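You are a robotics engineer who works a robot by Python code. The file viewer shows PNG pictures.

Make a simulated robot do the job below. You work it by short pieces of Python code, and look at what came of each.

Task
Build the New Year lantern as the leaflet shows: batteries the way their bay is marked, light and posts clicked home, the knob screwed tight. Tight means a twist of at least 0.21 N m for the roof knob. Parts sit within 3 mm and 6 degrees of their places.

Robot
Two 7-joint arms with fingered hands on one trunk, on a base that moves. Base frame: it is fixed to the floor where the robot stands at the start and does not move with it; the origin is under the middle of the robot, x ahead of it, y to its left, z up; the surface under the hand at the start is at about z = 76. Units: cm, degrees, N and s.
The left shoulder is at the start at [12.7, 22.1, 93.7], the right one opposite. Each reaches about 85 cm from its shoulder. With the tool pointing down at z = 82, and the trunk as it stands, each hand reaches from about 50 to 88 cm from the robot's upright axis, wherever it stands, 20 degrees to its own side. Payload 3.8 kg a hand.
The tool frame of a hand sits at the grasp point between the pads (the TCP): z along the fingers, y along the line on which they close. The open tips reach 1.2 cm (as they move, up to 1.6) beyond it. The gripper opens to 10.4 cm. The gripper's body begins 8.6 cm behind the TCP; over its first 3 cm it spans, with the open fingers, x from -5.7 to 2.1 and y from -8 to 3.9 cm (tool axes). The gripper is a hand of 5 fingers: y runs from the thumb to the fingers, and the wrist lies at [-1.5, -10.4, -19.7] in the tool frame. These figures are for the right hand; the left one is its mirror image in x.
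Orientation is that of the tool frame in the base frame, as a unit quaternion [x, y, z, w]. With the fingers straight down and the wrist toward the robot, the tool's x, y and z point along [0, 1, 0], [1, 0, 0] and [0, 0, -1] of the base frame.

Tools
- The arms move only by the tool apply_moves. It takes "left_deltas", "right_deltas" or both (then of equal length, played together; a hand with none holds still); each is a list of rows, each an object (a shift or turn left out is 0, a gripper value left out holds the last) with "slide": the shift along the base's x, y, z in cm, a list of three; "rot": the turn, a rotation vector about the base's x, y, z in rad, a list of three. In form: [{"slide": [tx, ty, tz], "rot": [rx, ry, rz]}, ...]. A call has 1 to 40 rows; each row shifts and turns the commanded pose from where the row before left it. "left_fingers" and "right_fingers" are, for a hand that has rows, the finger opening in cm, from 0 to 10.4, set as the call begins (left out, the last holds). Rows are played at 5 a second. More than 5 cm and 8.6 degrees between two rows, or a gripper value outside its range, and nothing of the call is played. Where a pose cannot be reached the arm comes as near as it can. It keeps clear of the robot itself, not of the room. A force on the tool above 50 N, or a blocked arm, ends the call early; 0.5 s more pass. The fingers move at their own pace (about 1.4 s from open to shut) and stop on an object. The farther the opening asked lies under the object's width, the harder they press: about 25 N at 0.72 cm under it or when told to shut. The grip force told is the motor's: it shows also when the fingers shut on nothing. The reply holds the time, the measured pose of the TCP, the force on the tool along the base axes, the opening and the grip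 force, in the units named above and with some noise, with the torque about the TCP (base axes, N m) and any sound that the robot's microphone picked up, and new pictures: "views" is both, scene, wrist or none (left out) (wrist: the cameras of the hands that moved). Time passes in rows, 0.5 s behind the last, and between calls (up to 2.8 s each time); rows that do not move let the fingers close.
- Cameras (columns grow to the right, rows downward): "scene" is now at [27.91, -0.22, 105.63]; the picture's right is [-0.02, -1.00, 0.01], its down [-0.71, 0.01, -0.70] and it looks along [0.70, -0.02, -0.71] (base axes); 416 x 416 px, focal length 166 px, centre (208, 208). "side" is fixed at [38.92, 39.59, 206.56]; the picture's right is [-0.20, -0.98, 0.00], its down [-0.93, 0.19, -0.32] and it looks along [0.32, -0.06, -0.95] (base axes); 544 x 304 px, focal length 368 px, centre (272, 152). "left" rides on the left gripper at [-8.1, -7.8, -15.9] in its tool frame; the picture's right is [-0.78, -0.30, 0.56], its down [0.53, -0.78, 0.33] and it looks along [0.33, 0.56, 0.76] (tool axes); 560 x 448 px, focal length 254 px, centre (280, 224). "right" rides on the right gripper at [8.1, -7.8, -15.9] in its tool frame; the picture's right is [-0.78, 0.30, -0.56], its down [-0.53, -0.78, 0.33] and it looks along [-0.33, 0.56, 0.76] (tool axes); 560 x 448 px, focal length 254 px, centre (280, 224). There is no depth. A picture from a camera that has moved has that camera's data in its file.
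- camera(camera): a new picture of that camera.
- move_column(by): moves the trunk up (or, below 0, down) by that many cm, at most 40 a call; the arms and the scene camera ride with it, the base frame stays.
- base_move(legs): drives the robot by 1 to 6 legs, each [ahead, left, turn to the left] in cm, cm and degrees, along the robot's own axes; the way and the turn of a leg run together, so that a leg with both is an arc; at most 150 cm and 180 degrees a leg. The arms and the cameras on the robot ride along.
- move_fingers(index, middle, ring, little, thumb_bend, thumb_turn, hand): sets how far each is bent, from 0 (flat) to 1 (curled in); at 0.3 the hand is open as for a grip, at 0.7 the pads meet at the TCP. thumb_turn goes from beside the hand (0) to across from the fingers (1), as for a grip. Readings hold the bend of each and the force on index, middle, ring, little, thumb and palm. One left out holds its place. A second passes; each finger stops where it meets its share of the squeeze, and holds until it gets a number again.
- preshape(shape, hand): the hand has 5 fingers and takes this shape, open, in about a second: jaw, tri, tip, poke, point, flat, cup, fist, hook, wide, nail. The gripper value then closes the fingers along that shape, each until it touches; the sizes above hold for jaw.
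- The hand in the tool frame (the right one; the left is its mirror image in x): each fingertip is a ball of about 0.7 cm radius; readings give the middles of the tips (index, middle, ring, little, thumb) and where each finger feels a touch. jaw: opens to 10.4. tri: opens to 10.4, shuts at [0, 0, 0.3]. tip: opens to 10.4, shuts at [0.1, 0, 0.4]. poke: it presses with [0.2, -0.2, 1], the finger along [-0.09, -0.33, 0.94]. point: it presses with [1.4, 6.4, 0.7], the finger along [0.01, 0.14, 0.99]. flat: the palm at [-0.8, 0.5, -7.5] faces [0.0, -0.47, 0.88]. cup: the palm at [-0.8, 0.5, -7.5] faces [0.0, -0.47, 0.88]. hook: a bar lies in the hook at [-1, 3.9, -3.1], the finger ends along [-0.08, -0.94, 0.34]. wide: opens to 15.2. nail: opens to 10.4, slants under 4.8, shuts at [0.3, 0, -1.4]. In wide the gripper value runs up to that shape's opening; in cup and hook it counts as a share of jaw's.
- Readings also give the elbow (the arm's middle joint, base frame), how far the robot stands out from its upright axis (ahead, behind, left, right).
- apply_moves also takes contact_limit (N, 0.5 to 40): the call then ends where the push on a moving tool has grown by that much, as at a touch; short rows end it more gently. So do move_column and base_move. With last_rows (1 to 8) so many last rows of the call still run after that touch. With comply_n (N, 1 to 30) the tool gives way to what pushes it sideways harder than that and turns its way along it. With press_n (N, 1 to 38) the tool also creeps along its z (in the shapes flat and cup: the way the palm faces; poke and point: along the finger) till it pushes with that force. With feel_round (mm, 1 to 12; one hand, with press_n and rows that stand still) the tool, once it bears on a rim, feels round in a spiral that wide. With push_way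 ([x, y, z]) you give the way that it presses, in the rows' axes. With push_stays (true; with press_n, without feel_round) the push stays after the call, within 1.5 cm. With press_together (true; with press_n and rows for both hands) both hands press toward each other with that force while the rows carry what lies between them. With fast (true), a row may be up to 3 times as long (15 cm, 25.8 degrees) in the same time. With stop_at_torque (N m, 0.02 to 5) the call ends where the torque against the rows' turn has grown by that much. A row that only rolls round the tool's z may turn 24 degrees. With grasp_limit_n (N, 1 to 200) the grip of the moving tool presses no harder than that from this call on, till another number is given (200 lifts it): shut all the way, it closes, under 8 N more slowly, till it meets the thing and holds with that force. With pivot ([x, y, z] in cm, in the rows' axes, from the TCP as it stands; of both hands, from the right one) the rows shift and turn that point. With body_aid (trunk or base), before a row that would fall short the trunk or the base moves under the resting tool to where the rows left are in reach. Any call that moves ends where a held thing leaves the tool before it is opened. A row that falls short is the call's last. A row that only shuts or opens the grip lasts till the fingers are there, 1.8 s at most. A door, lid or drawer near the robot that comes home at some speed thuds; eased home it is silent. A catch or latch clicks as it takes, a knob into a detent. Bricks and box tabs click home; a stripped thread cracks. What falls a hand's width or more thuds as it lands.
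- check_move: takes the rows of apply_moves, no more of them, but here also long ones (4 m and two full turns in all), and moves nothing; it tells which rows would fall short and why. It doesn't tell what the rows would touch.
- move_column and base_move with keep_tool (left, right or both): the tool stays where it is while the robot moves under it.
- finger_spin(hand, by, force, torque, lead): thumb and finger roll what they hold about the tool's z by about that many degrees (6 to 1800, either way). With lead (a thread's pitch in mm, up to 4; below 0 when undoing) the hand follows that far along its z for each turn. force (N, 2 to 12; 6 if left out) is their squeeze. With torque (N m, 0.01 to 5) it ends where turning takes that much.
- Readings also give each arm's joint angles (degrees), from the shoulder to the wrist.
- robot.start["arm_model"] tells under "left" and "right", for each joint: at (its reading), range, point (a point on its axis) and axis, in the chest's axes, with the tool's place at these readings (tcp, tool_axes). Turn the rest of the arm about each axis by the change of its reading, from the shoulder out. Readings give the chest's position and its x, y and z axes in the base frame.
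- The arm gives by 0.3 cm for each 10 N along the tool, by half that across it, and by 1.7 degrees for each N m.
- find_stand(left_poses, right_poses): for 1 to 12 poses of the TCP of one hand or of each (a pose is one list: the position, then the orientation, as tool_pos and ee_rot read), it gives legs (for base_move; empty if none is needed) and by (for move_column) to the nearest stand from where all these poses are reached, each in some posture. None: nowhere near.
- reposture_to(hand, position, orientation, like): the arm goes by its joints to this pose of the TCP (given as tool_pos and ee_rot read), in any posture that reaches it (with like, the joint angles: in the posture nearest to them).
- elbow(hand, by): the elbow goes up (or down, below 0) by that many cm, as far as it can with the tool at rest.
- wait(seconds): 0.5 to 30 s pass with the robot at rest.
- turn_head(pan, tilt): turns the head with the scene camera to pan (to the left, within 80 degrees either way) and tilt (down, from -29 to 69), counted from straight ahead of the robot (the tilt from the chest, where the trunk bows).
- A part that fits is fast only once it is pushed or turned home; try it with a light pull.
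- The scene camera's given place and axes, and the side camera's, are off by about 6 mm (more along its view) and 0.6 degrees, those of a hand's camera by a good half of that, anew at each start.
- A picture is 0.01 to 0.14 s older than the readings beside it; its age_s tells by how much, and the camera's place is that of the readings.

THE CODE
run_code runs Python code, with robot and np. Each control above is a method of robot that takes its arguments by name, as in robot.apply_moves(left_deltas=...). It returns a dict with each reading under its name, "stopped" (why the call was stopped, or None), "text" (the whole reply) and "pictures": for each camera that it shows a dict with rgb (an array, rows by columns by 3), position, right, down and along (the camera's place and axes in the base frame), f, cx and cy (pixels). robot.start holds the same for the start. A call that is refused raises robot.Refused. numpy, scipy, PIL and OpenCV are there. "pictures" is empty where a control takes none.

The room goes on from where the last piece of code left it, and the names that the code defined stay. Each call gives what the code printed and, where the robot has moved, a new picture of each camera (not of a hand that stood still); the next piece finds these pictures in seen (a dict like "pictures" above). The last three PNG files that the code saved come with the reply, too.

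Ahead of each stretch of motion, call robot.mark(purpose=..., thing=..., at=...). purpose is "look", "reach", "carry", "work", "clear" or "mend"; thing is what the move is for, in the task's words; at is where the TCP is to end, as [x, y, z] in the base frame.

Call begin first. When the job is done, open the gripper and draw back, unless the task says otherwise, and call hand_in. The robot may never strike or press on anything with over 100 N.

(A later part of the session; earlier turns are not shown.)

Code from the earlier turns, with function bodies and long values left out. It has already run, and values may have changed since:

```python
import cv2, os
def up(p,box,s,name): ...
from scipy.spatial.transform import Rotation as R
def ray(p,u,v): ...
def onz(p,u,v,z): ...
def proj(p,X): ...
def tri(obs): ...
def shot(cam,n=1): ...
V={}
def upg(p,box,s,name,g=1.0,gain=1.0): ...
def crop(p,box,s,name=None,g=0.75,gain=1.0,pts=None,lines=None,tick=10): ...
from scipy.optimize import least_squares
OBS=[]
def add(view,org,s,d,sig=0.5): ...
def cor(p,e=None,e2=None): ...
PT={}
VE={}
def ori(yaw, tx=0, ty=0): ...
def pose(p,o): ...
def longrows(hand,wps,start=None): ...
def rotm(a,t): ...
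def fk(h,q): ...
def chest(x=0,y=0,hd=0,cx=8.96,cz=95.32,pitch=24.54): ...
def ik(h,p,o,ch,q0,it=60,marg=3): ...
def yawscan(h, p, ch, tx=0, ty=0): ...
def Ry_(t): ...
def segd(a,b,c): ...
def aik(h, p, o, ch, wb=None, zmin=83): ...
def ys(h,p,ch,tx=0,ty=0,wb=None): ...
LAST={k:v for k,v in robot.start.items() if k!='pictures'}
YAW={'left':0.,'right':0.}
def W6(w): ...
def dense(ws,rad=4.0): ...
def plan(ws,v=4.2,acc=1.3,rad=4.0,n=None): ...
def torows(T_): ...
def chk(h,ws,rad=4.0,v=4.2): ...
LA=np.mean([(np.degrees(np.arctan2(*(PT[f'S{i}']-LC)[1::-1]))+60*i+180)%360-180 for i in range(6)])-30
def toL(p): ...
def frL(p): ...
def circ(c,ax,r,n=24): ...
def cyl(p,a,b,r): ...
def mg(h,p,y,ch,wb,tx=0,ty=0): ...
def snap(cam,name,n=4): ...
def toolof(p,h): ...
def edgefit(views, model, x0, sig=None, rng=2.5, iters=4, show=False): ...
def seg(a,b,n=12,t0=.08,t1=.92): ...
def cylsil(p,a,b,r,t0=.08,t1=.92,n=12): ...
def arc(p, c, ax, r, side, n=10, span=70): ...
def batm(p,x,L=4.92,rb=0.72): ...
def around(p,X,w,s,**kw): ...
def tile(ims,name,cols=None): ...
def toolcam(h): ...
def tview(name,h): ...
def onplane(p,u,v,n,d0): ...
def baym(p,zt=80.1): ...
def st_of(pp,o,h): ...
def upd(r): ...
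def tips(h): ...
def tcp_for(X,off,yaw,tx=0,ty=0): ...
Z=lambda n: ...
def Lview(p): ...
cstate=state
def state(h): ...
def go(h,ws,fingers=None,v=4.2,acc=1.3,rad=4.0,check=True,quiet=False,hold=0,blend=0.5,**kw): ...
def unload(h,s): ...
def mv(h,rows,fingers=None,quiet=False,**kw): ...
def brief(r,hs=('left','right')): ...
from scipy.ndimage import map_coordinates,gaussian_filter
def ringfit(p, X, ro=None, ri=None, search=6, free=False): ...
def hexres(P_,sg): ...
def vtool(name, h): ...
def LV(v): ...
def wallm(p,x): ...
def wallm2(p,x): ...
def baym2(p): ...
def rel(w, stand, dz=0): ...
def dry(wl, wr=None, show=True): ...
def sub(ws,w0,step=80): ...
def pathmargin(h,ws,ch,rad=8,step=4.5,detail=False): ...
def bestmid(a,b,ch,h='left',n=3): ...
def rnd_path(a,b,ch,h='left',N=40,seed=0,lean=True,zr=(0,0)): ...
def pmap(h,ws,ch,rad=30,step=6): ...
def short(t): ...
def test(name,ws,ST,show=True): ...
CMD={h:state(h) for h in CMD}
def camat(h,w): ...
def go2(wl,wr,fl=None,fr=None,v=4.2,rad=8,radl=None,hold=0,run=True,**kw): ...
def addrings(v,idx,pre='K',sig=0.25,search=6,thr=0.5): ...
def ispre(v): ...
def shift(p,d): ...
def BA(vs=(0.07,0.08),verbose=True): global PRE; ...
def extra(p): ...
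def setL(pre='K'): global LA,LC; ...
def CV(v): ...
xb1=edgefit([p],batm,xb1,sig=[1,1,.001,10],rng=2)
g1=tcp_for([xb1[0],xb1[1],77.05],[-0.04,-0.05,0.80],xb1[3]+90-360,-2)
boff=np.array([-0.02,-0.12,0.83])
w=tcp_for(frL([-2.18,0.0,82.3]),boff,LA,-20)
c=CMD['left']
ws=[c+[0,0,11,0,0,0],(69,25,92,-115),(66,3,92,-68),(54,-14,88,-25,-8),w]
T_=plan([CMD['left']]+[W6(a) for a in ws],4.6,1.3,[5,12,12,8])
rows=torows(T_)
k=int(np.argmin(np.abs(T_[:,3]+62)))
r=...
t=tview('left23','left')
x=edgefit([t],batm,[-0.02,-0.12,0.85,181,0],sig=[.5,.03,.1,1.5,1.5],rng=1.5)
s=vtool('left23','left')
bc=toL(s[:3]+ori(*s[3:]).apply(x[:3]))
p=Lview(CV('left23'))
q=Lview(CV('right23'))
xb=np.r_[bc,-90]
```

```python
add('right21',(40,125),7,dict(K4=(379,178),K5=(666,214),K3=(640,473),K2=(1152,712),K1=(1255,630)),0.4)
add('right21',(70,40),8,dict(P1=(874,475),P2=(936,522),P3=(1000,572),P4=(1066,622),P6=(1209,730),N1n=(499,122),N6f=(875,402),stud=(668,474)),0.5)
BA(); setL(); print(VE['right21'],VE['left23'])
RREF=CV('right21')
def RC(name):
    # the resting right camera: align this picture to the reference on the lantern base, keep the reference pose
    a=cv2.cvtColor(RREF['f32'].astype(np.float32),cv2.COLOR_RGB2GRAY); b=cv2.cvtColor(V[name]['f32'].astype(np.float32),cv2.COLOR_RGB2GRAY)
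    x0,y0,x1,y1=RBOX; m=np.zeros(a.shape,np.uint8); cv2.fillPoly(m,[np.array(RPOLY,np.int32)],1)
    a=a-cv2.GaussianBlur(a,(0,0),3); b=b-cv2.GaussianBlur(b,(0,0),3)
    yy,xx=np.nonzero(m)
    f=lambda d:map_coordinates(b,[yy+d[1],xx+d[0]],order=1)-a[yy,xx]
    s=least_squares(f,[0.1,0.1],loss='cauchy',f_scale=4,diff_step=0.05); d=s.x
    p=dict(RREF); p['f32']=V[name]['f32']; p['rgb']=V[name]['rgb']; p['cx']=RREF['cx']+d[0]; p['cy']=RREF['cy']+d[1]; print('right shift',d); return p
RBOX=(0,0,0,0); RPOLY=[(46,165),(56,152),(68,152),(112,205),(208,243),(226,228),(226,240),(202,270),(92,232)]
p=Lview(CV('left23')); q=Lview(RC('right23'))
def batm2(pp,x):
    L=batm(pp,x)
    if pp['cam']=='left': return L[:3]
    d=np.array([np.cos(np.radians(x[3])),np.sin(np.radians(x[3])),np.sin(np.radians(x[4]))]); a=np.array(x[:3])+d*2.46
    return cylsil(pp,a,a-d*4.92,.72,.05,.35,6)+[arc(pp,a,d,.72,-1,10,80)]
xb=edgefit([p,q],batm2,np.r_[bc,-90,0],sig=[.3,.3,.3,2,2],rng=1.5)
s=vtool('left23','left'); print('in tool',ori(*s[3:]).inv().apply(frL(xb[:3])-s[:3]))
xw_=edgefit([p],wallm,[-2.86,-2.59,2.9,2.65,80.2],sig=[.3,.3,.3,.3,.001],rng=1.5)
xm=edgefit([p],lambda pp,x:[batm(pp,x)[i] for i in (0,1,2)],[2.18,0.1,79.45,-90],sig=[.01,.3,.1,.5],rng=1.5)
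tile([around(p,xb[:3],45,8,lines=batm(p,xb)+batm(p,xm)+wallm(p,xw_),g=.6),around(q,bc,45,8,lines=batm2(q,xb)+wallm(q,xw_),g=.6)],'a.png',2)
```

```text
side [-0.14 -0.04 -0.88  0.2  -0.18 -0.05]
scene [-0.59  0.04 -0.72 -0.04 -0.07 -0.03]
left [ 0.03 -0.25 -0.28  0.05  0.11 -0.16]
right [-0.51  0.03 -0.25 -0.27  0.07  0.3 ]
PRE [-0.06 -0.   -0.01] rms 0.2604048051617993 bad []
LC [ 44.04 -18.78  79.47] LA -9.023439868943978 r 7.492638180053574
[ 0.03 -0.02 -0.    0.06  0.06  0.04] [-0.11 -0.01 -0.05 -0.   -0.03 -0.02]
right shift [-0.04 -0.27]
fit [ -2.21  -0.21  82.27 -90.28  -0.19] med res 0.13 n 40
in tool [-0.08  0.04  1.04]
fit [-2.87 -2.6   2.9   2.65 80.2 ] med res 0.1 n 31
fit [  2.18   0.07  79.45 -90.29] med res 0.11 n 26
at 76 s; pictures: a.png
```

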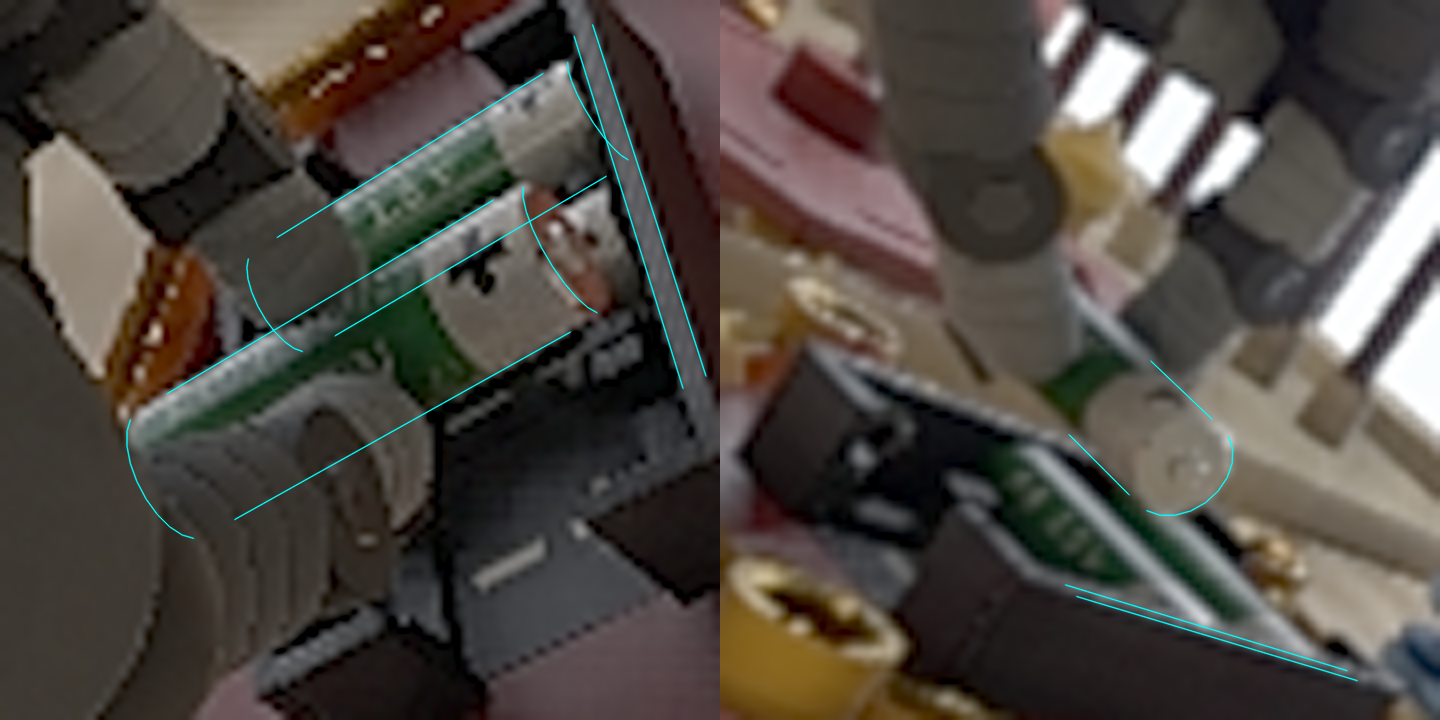

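```python
def dL(d): return np.r_[frL(d)-frL([0,0,0]),0,0,0]
r=go('left',[CMD['left']+dL([0.03,0.26,-1.15])],v=0.7,acc=0.5,hold=2,blend=0)
def regL(name,idx,thr=0.4,search=6):
    # register one hand picture to the lantern's rings (6 dof with the reading as prior)
    p0=cor(V[name]); ob=[]
    for i in idx:
        c,sc,ri,res=ringfit(p0,PT[f'K{i}'],search=search)
        if sc>thr and abs(ri-.61)<.09: ob.append((PT[f'K{i}'],c))
    X=np.array([o[0] for o in ob]); U=np.array([o[1] for o in ob])
    f=lambda e:np.r_[((proj(cor(V[name],None,e),X)-U)/.25).ravel(),e/np.array([.08]*3+[.08]*3)]
    s=least_squares(f,np.zeros(6),loss='soft_l1',f_scale=2); VE[name]=s.x; print(name,len(ob),'rings; corr',s.x,'res',np.abs(s.fun[:-6]*.25).max().round(2)); return CV(name)
snap('left','left24'); snap('right','right24',6)
p=Lview(regL('left24',[1,2,3,4])); q=Lview(RC('right24'))
xb=edgefit([p,q],batm2,[-2.18,0.05,81.12,-90,0],sig=[.3,.3,.3,2,2],rng=1.5)
tile([around(p,xb[:3],45,8,lines=batm(p,xb)+wallm(p,xw_),g=.6),around(q,xb[:3],45,8,lines=batm2(q,xb)+wallm(q,xw_),g=.6)],'a.png',2)
```

```text
err [ 0.04  0.08 -0.11  0.07 -0.02 -0.08]
left [ 41.73 -18.11  81.9   -8.91 -19.95  -0.11] F [-0.5, -0.4, -0.9] mean [-0.01, 0.03, 0.05] T [-0.01, 0.0, 0.02] w 1.03 g 9.9 ff [7.3, 0.0, 0.0, 0.0, 7.2, 0.0] 
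   q [105.4, 12.6, -112.2, 112.4, 46.6, -112.5, 137.2] elb [49.54, 5.15, 108.83] touch [[-0.14, 0.46, 0.49], None, None, None, [-0.09, -0.75, 0.44]]
t 77.2 stopped None 
left24 4 rings; corr [-0.01 -0.01 -0.04  0.    0.04  0.02] res 0.47
right shift [-0.09 -0.39]
fit [ -2.2    0.1   81.   -90.41   0.04] med res 0.12 n 36
at 77 s; pictures: scene, left, side, a.png
```

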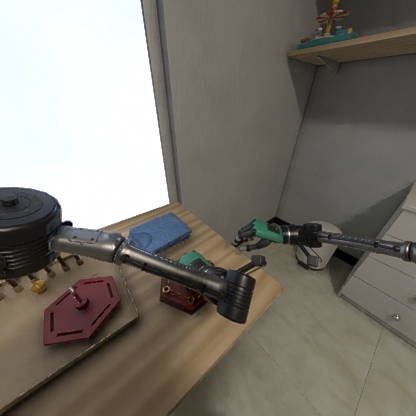

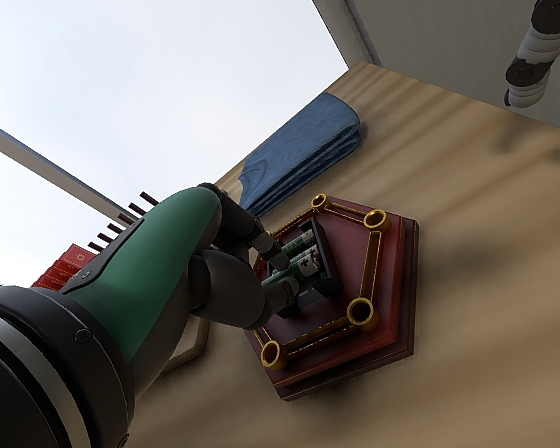

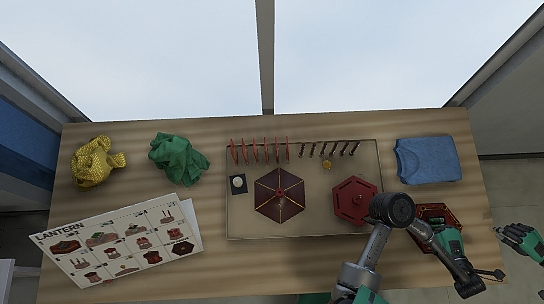

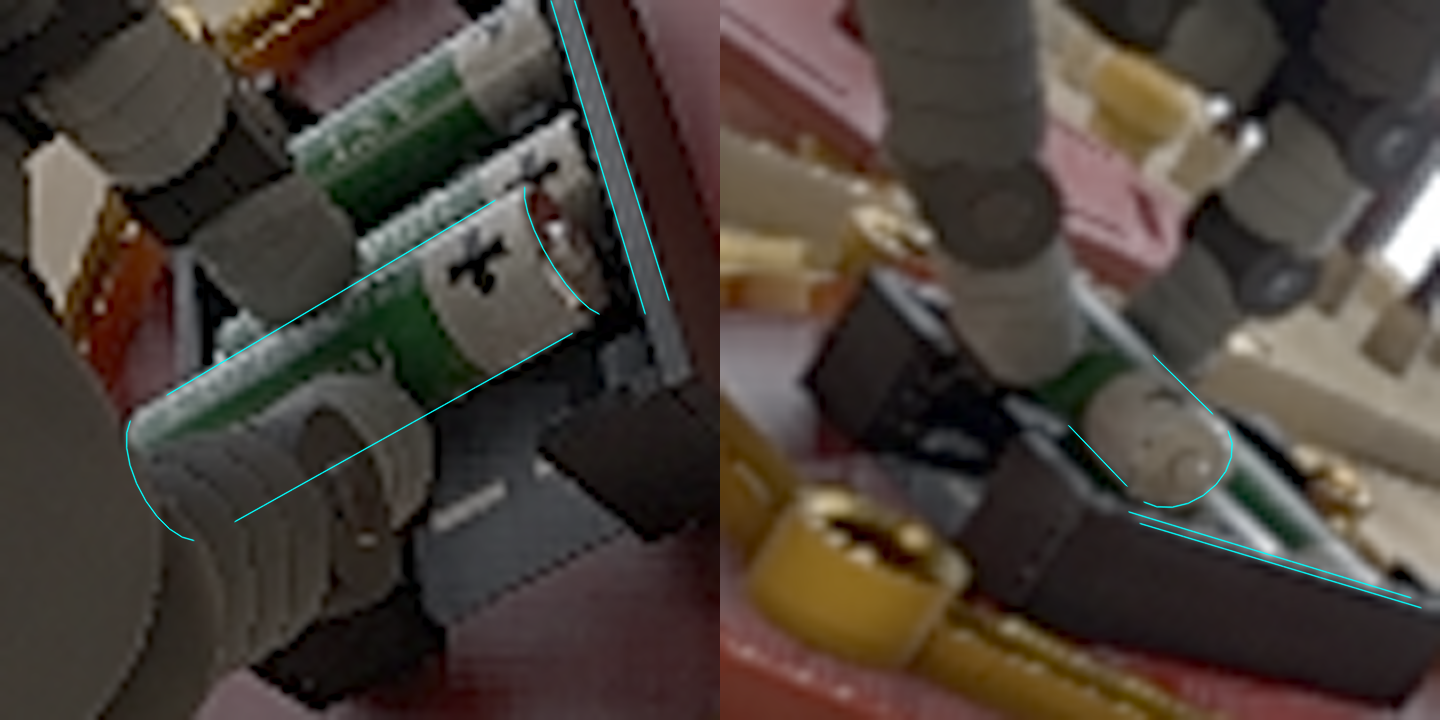

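```python
robot.mark(purpose='work',thing='battery',at=[41.7,-18.2,80.3])
d=dL([0.02,-0.06,0])[:3]
r=mv('left',[d+[0,0,-0.15],[0,0,-0.3],[0,0,-0.2]]+Z(11),press_n=9,push_way=[0,0,-1])
snap('left','left25'); snap('right','right25',6)
p=Lview(regL('left25',[1,2,3,4])); q=Lview(RC('right25')); xs=[-2.18,0.07,79.45,-90,0]
tile([around(p,xs[:3],45,8,lines=batm(p,xs),g=.6),around(q,xs[:3],45,8,lines=batm(q,xs),g=.6)],'a.png',2)
```

```text
left [ 41.57 -18.14  80.23  -8.83 -20.2   -0.33] F [-1.5, -1.2, 8.3] mean [-1.03, -0.34, 7.04] T [-0.02, -0.04, -0.01] w 1.08 g 9.7 ff [11.7, 0.1, 0.0, 0.1, 9.2, 0.0] 
   q [103.3, 11.9, -113.5, 111.0, 44.6, -111.8, 138.1] elb [49.28, 4.92, 107.93] touch [[-0.13, 0.65, 0.51], None, None, None, [-0.15, -0.7, 0.4]]
t 80.2 stopped None {'heard': 'snap'}
left25 4 rings; corr [ 0.04 -0.05 -0.03  0.01  0.05 -0.01] res 0.68
right shift [0.2  0.04]
at 80 s; pictures: scene, left, side, a.png
```

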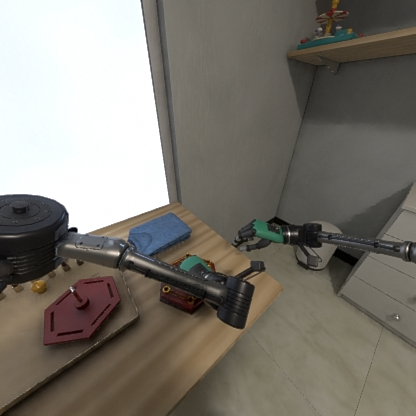

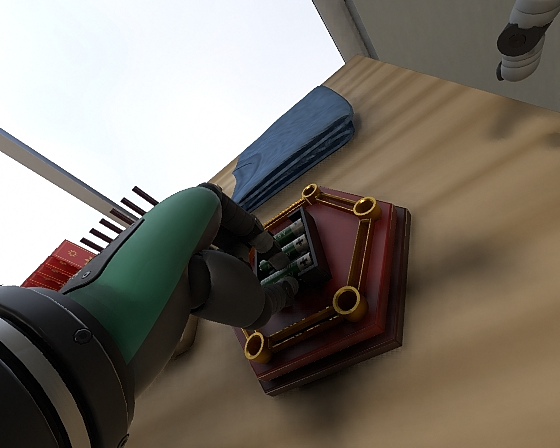

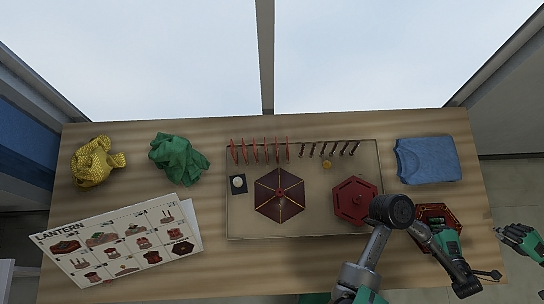

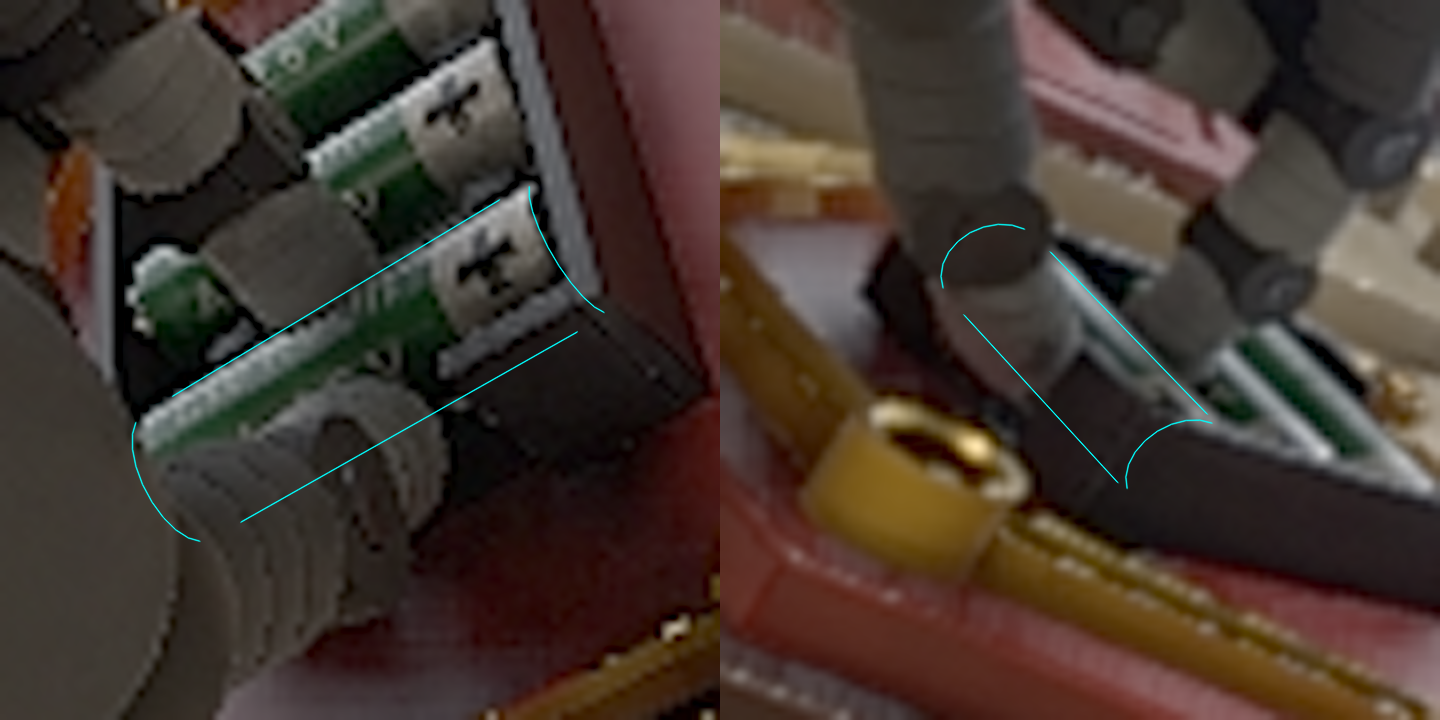

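```python
snap('side','side25',6)
Lc=(PT['Lfr']+PT['Lnl'])/2; print(Lc)
def prof(p,c,pr):
    return [proj(p,circ([c[0],c[1],z],[0,0,1],r_,16)) for z,r_ in pr]
pr=[(76.55,1.1),(78,1.1),(80.5,1.85),(82.8,0.4)]
ims=[]
for v,w,s in (('scene0',22,16),('scene19',16,22),('side25',16,22),('right21',22,16)):
    p=CV(v); ims.append(around(p,Lc+[0,0,3],w,s,lines=prof(p,Lc,pr)+[proj(p,[PT['Lfr'],PT['Lnr'],PT['Lnl'],PT['Lfr']+PT['Lnl']-PT['Lnr'],PT['Lfr']])]))
tile(ims,'a.png',2)
```

```text
[73.21 45.54 76.55]
at 80 s; pictures: a.png
```

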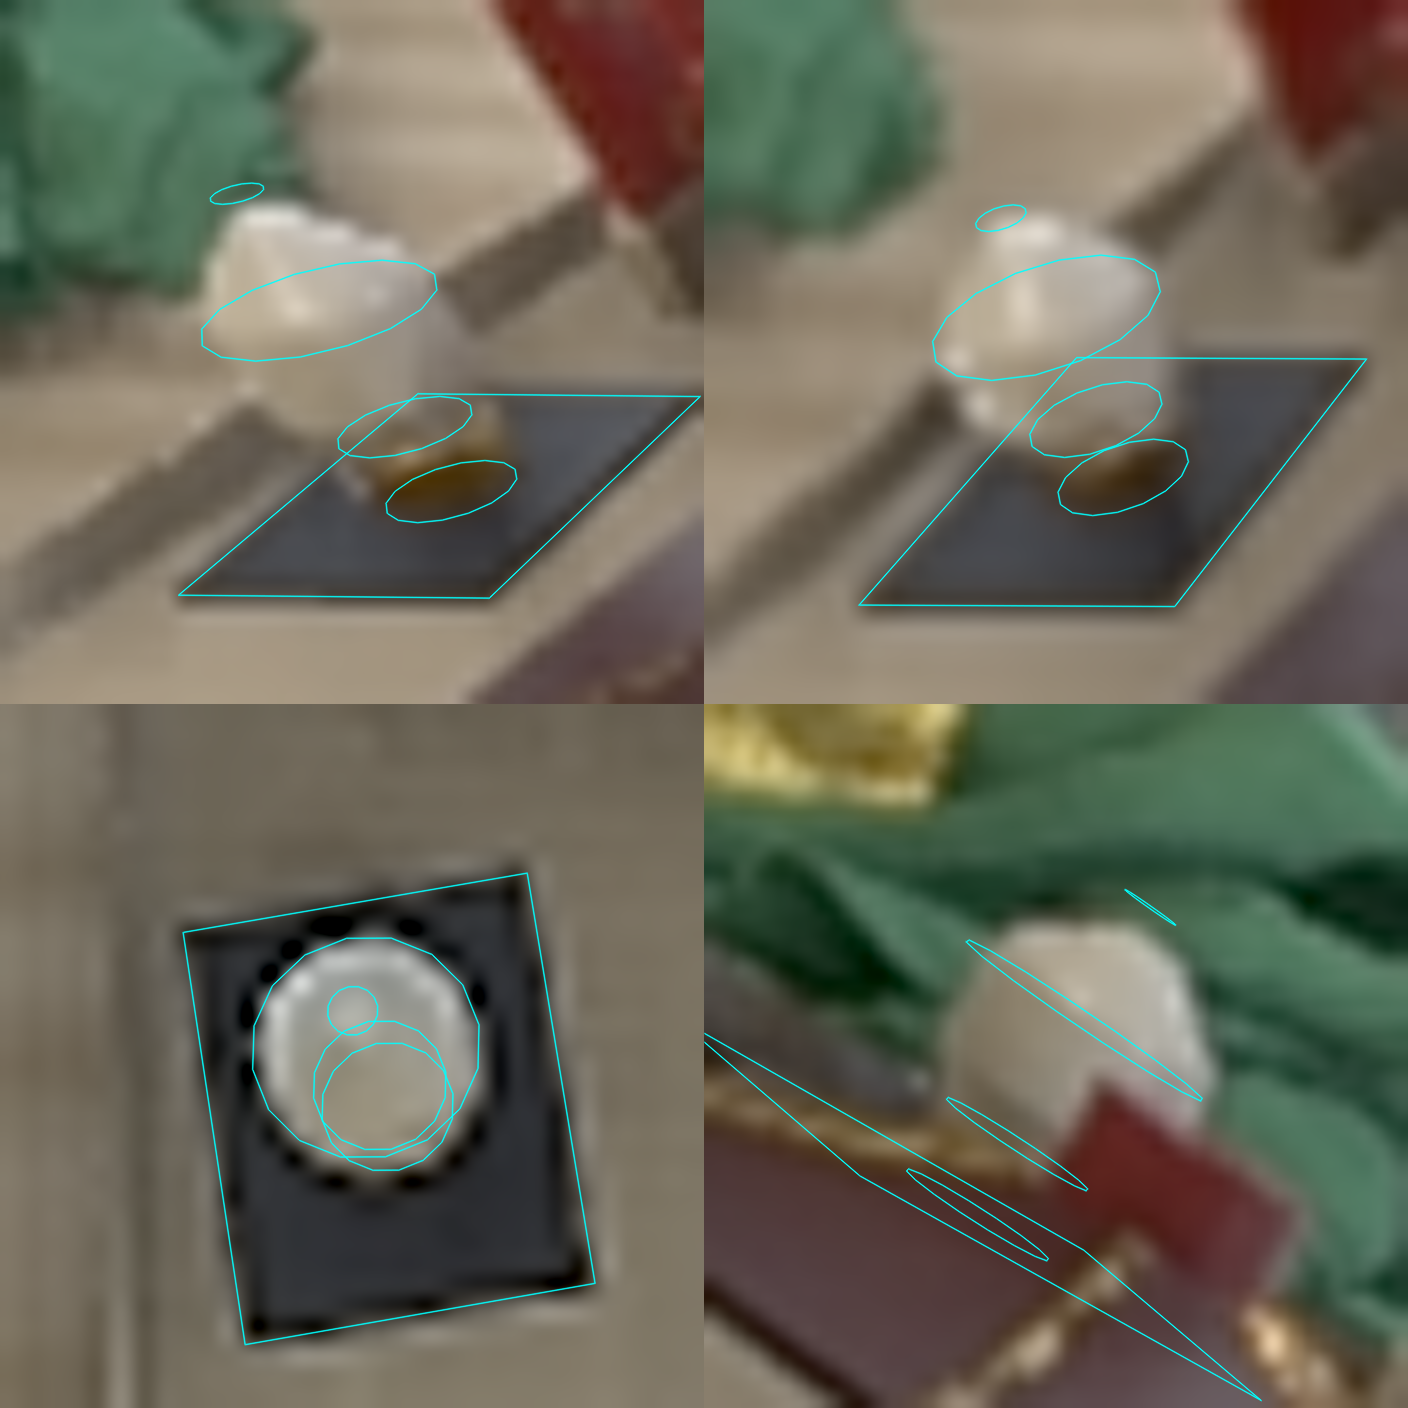

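```python
robot.mark(purpose='clear',thing='battery',at=[43,-18,88])
c=CMD['left'].copy()
r=mv('left',[[0,0,0.25],[-0.05,0,0.25]],fingers=1.9,quiet=True)
r=go('left',[c+[-0.2,0,2.5,0,3,0],(47,-17,88,-14,-5)],rad=2)
snap('left','left26'); snap('right','right26',6)
robot.mark(purpose='reach',thing='light',at=[73.2,45.5,80.2])
r=upd(robot.preshape(shape='tri',hand='left')); print(LAST['left_fingertips'])
p=Lview(cor(V['left26'])); q=Lview(RC('right26'))
tile([around(p,[0,0,80],50,7,g=.6),around(q,[0,0,80],50,7,g=.6)],'a.png',2)
ws=[(66,-5,95,-30),(75,25,98,-10),(72.5,45.5,94,0),(72.9,45.5,85.5,0)]
chk('left',ws+[(73.2,45.5,80.2,0)],rad=[15,15,5,1])
```

```text
err [ 0.03 -0.12 -0.17 -0.28  0.31  0.27]
left [ 47.03 -17.12  87.83 -14.28  -4.69   0.27] F [0.8, 0.8, -1.1] mean None T [0.02, -0.02, 0.02] w 2.0 g 0.1 ff [0.0, 0.0, 0.0, 0.1, 0.0, 0.0] 
   q [118.6, 30.7, -108.8, 116.8, 60.9, -94.2, 118.5] elb [53.54, 13.74, 114.89] touch None
t 82.8 stopped None 
[[-0.8, 5.82, 0.35], [0.89, 5.63, 0.48], [2.51, -0.73, -5.49], [3.59, -0.8, -6.19], [0.01, -5.87, 0.19]]
right shift [-0.11 -0.27]
21 rows: every row is in reach
at 84 s; pictures: scene, left, side, a.png
```

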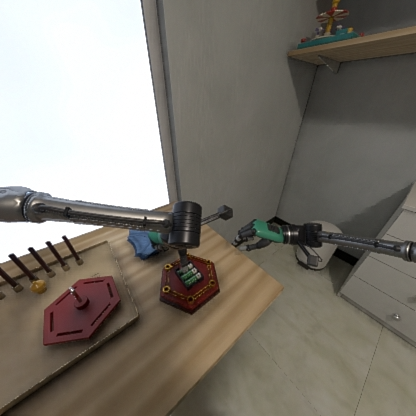

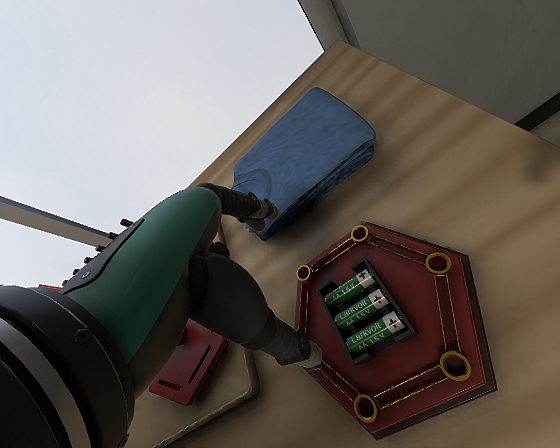

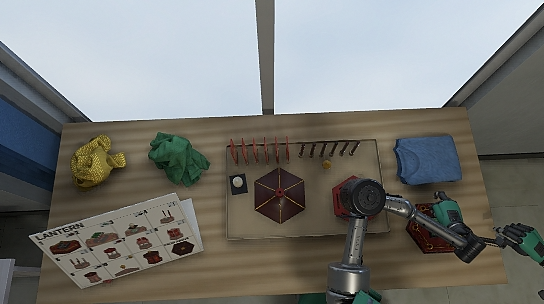

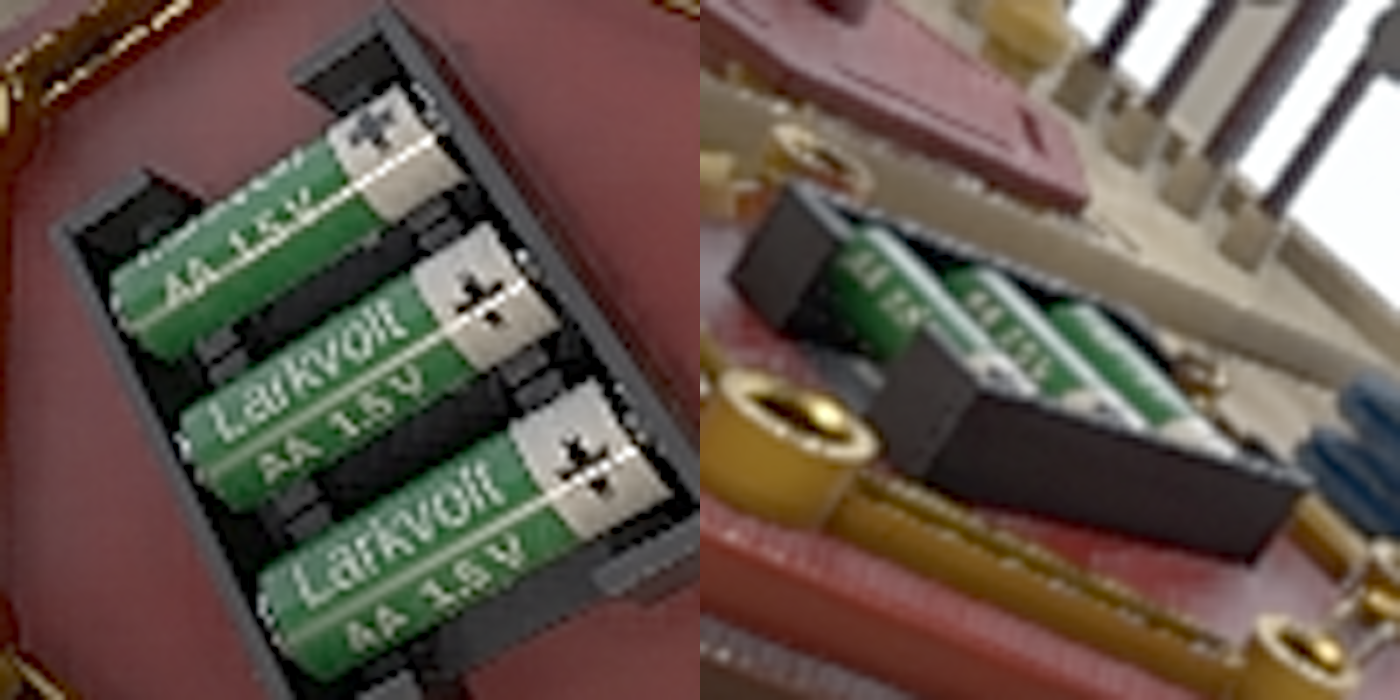

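```python
r=go('left',ws,fingers=5.4,rad=[15,15,5],v=4.6,hold=2); print(LAST['left_fingertips'])
p=snap('left','left27')
crop(p,(150,60,480,400),4,'a.png',g=.65,pts=np.vstack([proj(p,np.array(list(PT.values()))),proj(p,tips('left')[[0,1,4]])]));
```

```text
err [ 0.15 -0.06 -0.21 -0.42  0.24 -0.03]
left [73.05 45.44 85.29 -0.42  0.24 -0.03] F [-0.9, 0.5, -0.3] mean [0.66, -0.11, -0.14] T [0.0, 0.0, -0.01] w 5.32 g 0.0 ff [0.0, 0.0, 0.0, 0.0, 0.0, 0.0] 
   q [138.4, 138.9, -102.4, 103.7, 60.0, -71.5, 10.0] elb [31.37, 49.82, 96.39] touch None
t 88.6 stopped None 
[[-0.86, 3.44, 0.4], [0.98, 3.4, 0.34], [2.51, -0.73, -5.49], [3.69, -0.81, -6.23], [0.08, -3.51, 0.25]]
a.png origin 150 60 scale 4
at 89 s; pictures: scene, left, side, a.png
```

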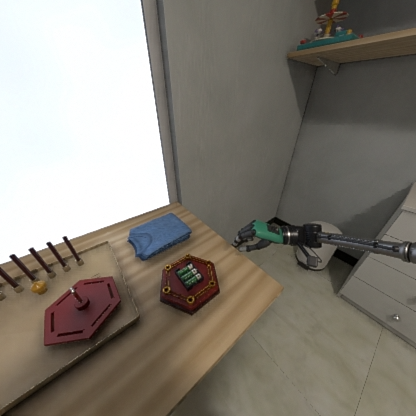

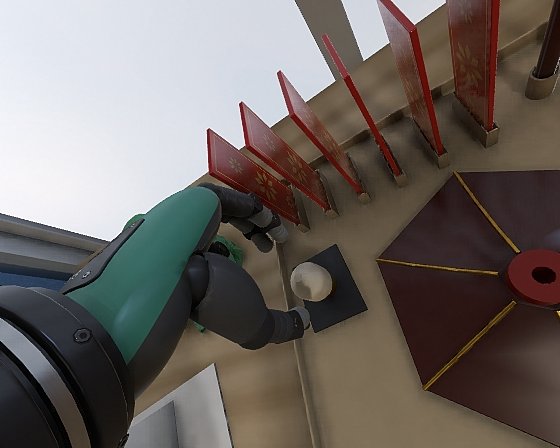

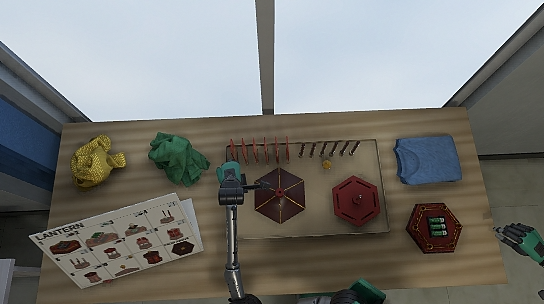

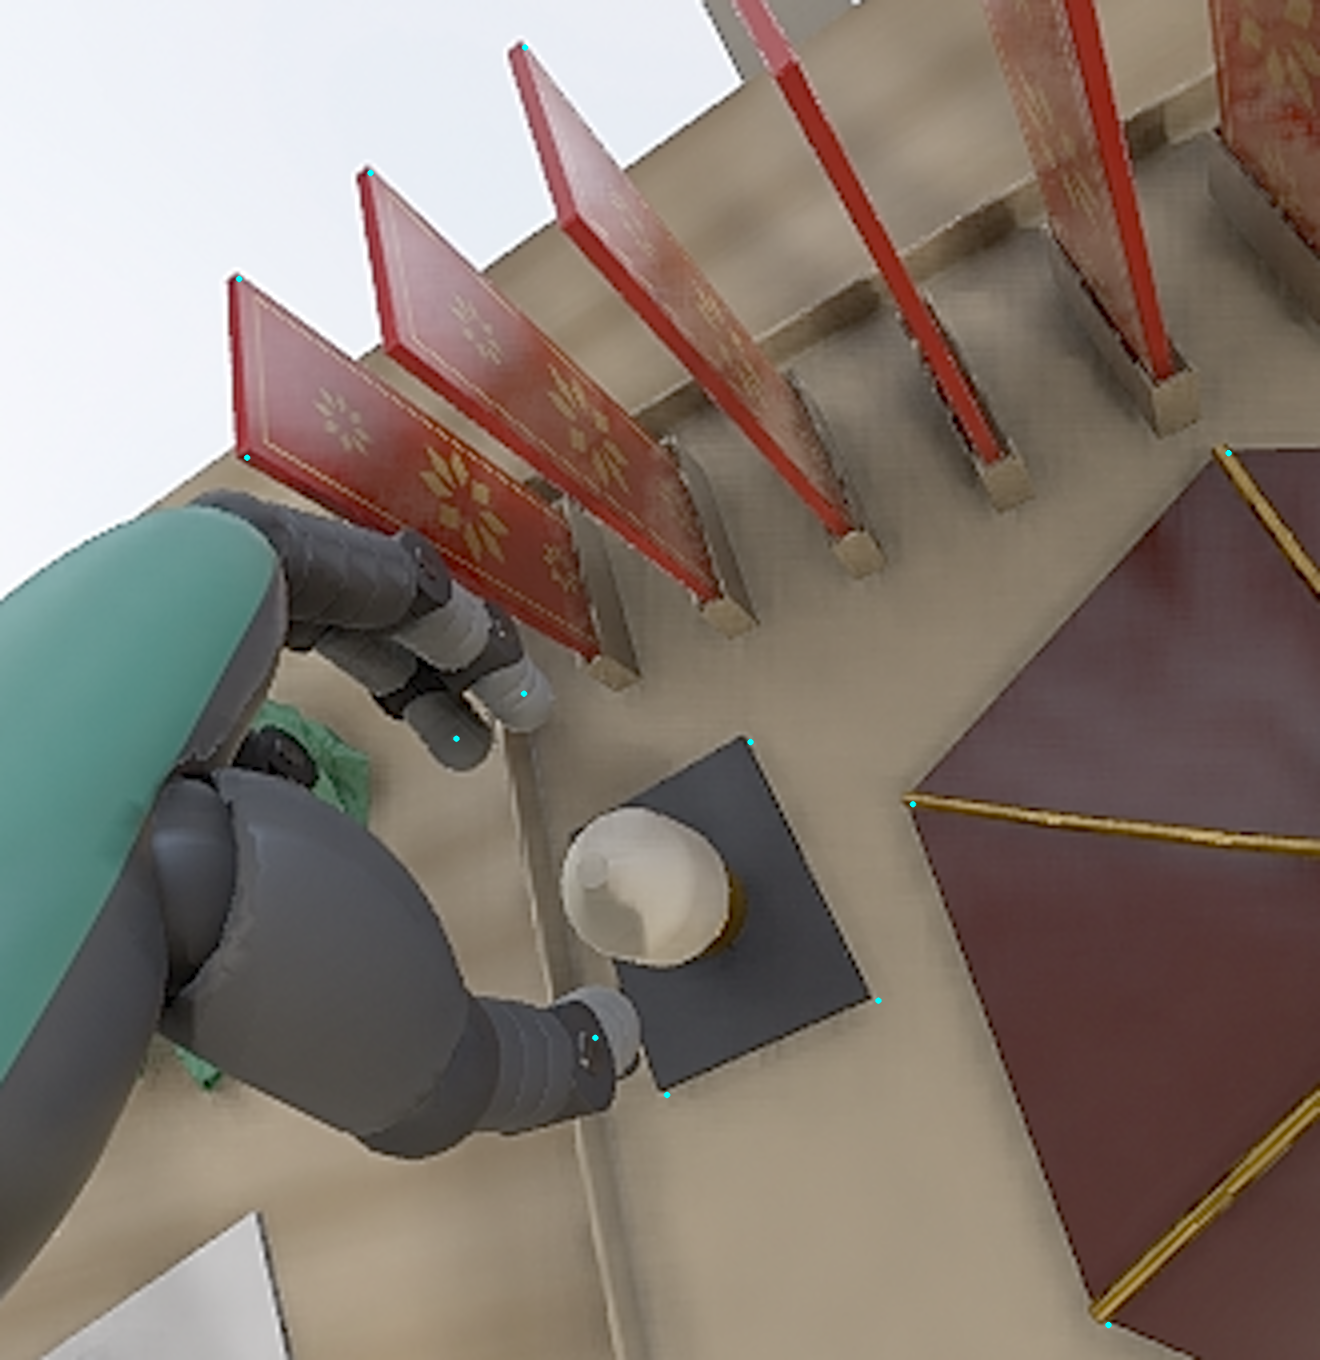

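```python
add('left27',(150,60),4,dict(Lfr=(745,736),Lnr=(873,996),Lnl=(661,1090),N1f=(235,274),N1n=(243,455),N2f=(365,169),N3f=(517,44)),0.4)
add('left27',(150,60),4,dict(R5=(905,799),R0=(1220,448),R4=(1097,1320)),1.0)
BA(); setL(); RREF=CV('right21')
Lc=(PT['Lfr']+PT['Lnl'])/2; LLa=np.degrees(np.arctan2(*(PT['Lfr']-PT['Lnr'])[1::-1])); print(Lc,LLa,np.linalg.norm(PT['Lfr']-PT['Lnr']),np.linalg.norm(PT['Lnl']-PT['Lnr']),np.degrees(np.arctan2(*(PT['Lnl']-PT['Lnr'])[1::-1])))
print('bulb top',onplane(CV('left27'),150+593/4,60+872/4,[1,0,0],Lc[0]))
CMD['left']=(CMD['left']+vtool('left27','left'))/2
g=tcp_for([Lc[0],Lc[1],79.85],[0.06,-0.12,0.35],0); print(g)
r=go('left',[g+[0,0,3,0,0,0],g],v=1.5,acc=0.7,rad=1,contact_limit=6)
r=mv('left',Z(4),fingers=0.0,grasp_limit_n=18); print(LAST['left_fingertips'])
p=snap('left','left28'); around(p,Lc+[0,0,2],90,5,name='a.png',g=.6,pts=proj(p,[PT[k] for k in ('Lfr','Lnr','Lnl')]));
```

```text
side [-0.13 -0.03 -0.97  0.21 -0.19 -0.04]
scene [-0.59  0.04 -0.75 -0.03 -0.08 -0.02]
left [ 0.05 -0.23 -0.32  0.06  0.1  -0.15]
right [-0.51  0.02 -0.27 -0.26  0.08  0.31]
PRE [-0.04  0.01 -0.04] rms 0.2580192199181282 bad []
LC [ 44.04 -18.77  79.48] LA -9.054936895782973 r 7.4977002339771595
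[73.28 45.57 76.57] -1.0892266490776732 7.16814437111953 5.829757461012755 88.58881557132713
bulb top [73.28 45.66 82.23]
[73.4  45.51 80.2   0.    0.    0.  ]
err [ 0.03  0.2   0.05  0.15 -0.05  0.32]
left [73.43 45.71 80.25  0.15 -0.05  0.32] F [0.3, 0.5, -0.1] mean None T [-0.06, 0.01, 0.03] w 5.32 g 0.1 ff [0.1, 0.1, 0.0, 0.0, 0.0, 0.0] 
   q [136.3, 140.0, -109.3, 101.3, 58.3, -62.1, 11.6] elb [30.33, 50.01, 96.39] touch None
t 91.4 stopped None 
left [73.42 45.72 80.25  0.16 -0.06  0.31] F [0.3, 0.0, 0.3] mean [0.08, 0.04, -0.07] T [-0.03, -0.01, 0.0] w 2.57 g 17.6 ff [8.2, 8.4, 0.0, 0.0, 16.8, 0.0] 
   q [136.3, 140.0, -109.3, 101.3, 58.3, -62.1, 11.6] elb [30.33, 50.01, 96.39] touch [[-0.7, 1.54, 0.44], [0.69, 1.36, 0.4], None, None, [0.01, -1.68, 0.2]]
t 93.6 stopped None 
[[-0.93, 1.88, 0.48], [0.89, 1.85, 0.35], [2.52, -0.72, -6.18], [3.6, -0.73, -6.78], [-0.14, -2.21, 0.33]]
a.png origin 205 187 scale 5
at 94 s; pictures: scene, left, side, a.png
```

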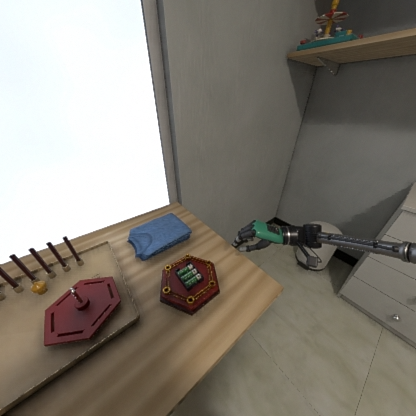

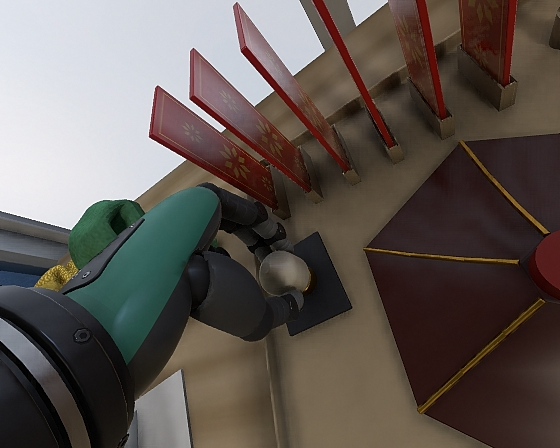

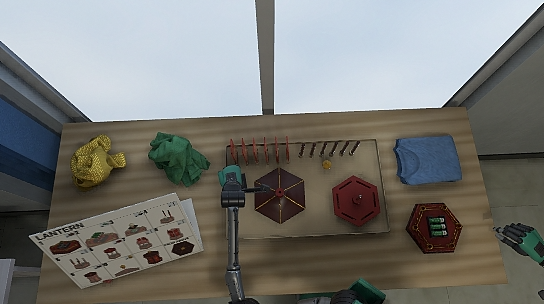

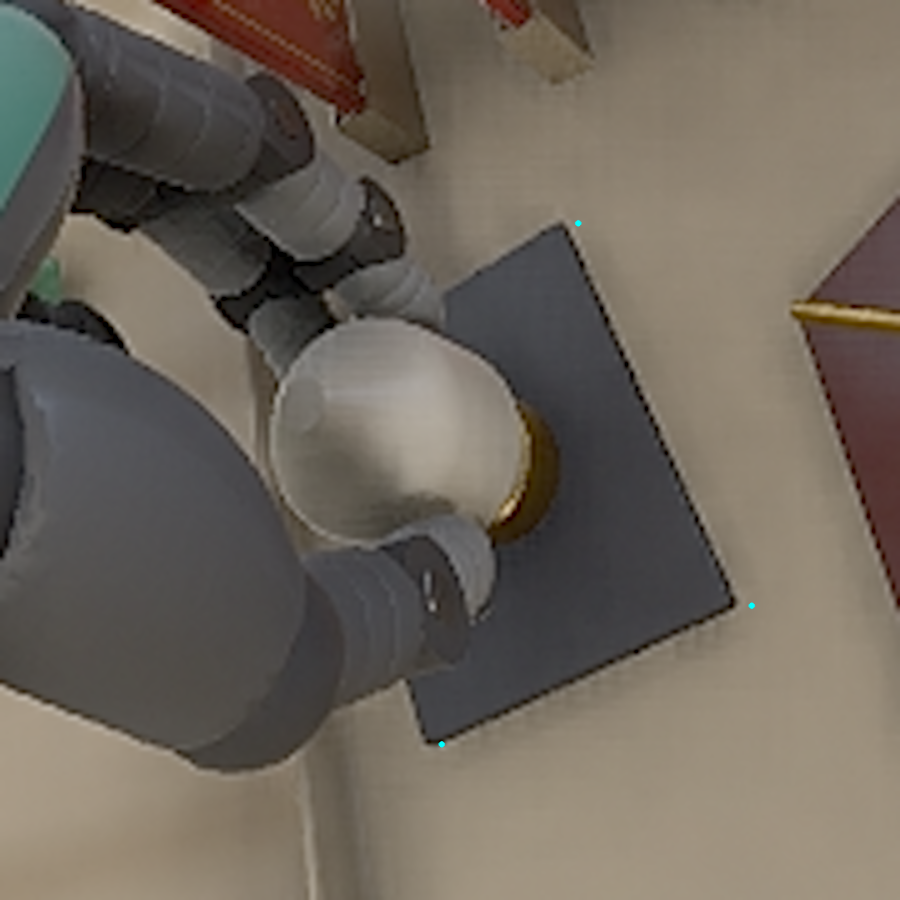

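```python
def platem(p,x,edges=(0,1,2,3),hx=3.585,hy=2.915):
    Rm=R.from_euler('ZYX',[x[3],x[4],x[5]],degrees=True); C=Rm.apply([[hx,-hy,0],[-hx,-hy,0],[-hx,hy,0],[hx,hy,0]])+x[:3]
    rg={0:(0,1,.05,.95),1:(1,2,.05,.95),2:(2,3,.03,.14),3:(3,0,.62,.95)}
    return [proj(p,seg(C[rg[e][0]],C[rg[e][1]],12,*rg[e][2:])) for e in edges]
p=cor(V['left28']); x=edgefit([p],platem,[Lc[0],Lc[1]+.2,76.55,-1.2,0,0],sig=[.5,.5,.02,3,.3,.3],rng=2.5)
s=cstate('left'); loff=ori(*s[3:]).inv().apply(x[:3]-s[:3]); lyaw=x[3]-s[3]; print(loff,lyaw)
robot.mark(purpose='carry',thing='light',at=[44.1,-18.8,84.1])
w=tcp_for(frL([0,0.05,82.0]),loff,LA-lyaw); print(w); c=CMD['left']
ws=[c+[-0.8,0,15,0,0,0],(74,22,97,-15),(63,-7,94,-25),np.r_[w[:2],90,w[3:]],w]
r=go('left',ws,rad=[5,15,12,3],v=4.6,hold=2)
snap('left','left29'); snap('right','right29',6)
p=Lview(regL('left29',[1,2,3,4])); q=Lview(RC('right29'))
s=vtool('left29','left'); x0=np.r_[toL(s[:3]+ori(*s[3:]).apply(loff)),s[3]+lyaw-LA,0,0]; print(x0)
tile([around(p,x0[:3],65,5.5,lines=platem(p,x0),g=.55),around(q,x0[:3],50,7,lines=platem(q,x0),g=.55)],'a.png',2)
```

```text
fit [73.2  45.61 77.09 -0.81  0.05  0.05] med res 0.05 n 48
[-0.16 -0.18  3.17] -0.9565922572214425
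[ 44.25 -18.59  85.17  -8.1    0.     0.  ]
err [ 0.11 -0.07 -0.02  0.02 -0.08  0.12]
left [ 44.36 -18.66  85.16  -8.08  -0.08   0.12] F [0.6, -0.5, -0.2] mean [-0.27, -0.18, -0.5] T [-0.02, 0.03, 0.04] w 2.47 g 18.0 ff [7.7, 8.6, 0.0, 0.0, 16.0, 0.1] 
   q [112.8, 24.6, -106.1, 110.5, 64.2, -96.7, 124.3] elb [52.51, 10.48, 112.73] touch [[-0.64, 1.53, 0.41], [0.73, 1.36, 0.4], None, None, [0.0, -1.7, 0.32]]
t 99.5 stopped None 
left29 4 rings; corr [-0.07 -0.07 -0.04 -0.   -0.02 -0.01] res 0.33
right shift [-0.08 -0.44]
[ 0.08  0.02 82.09 -0.02  0.    0.  ]
at 100 s; pictures: scene, left, side, a.png
```

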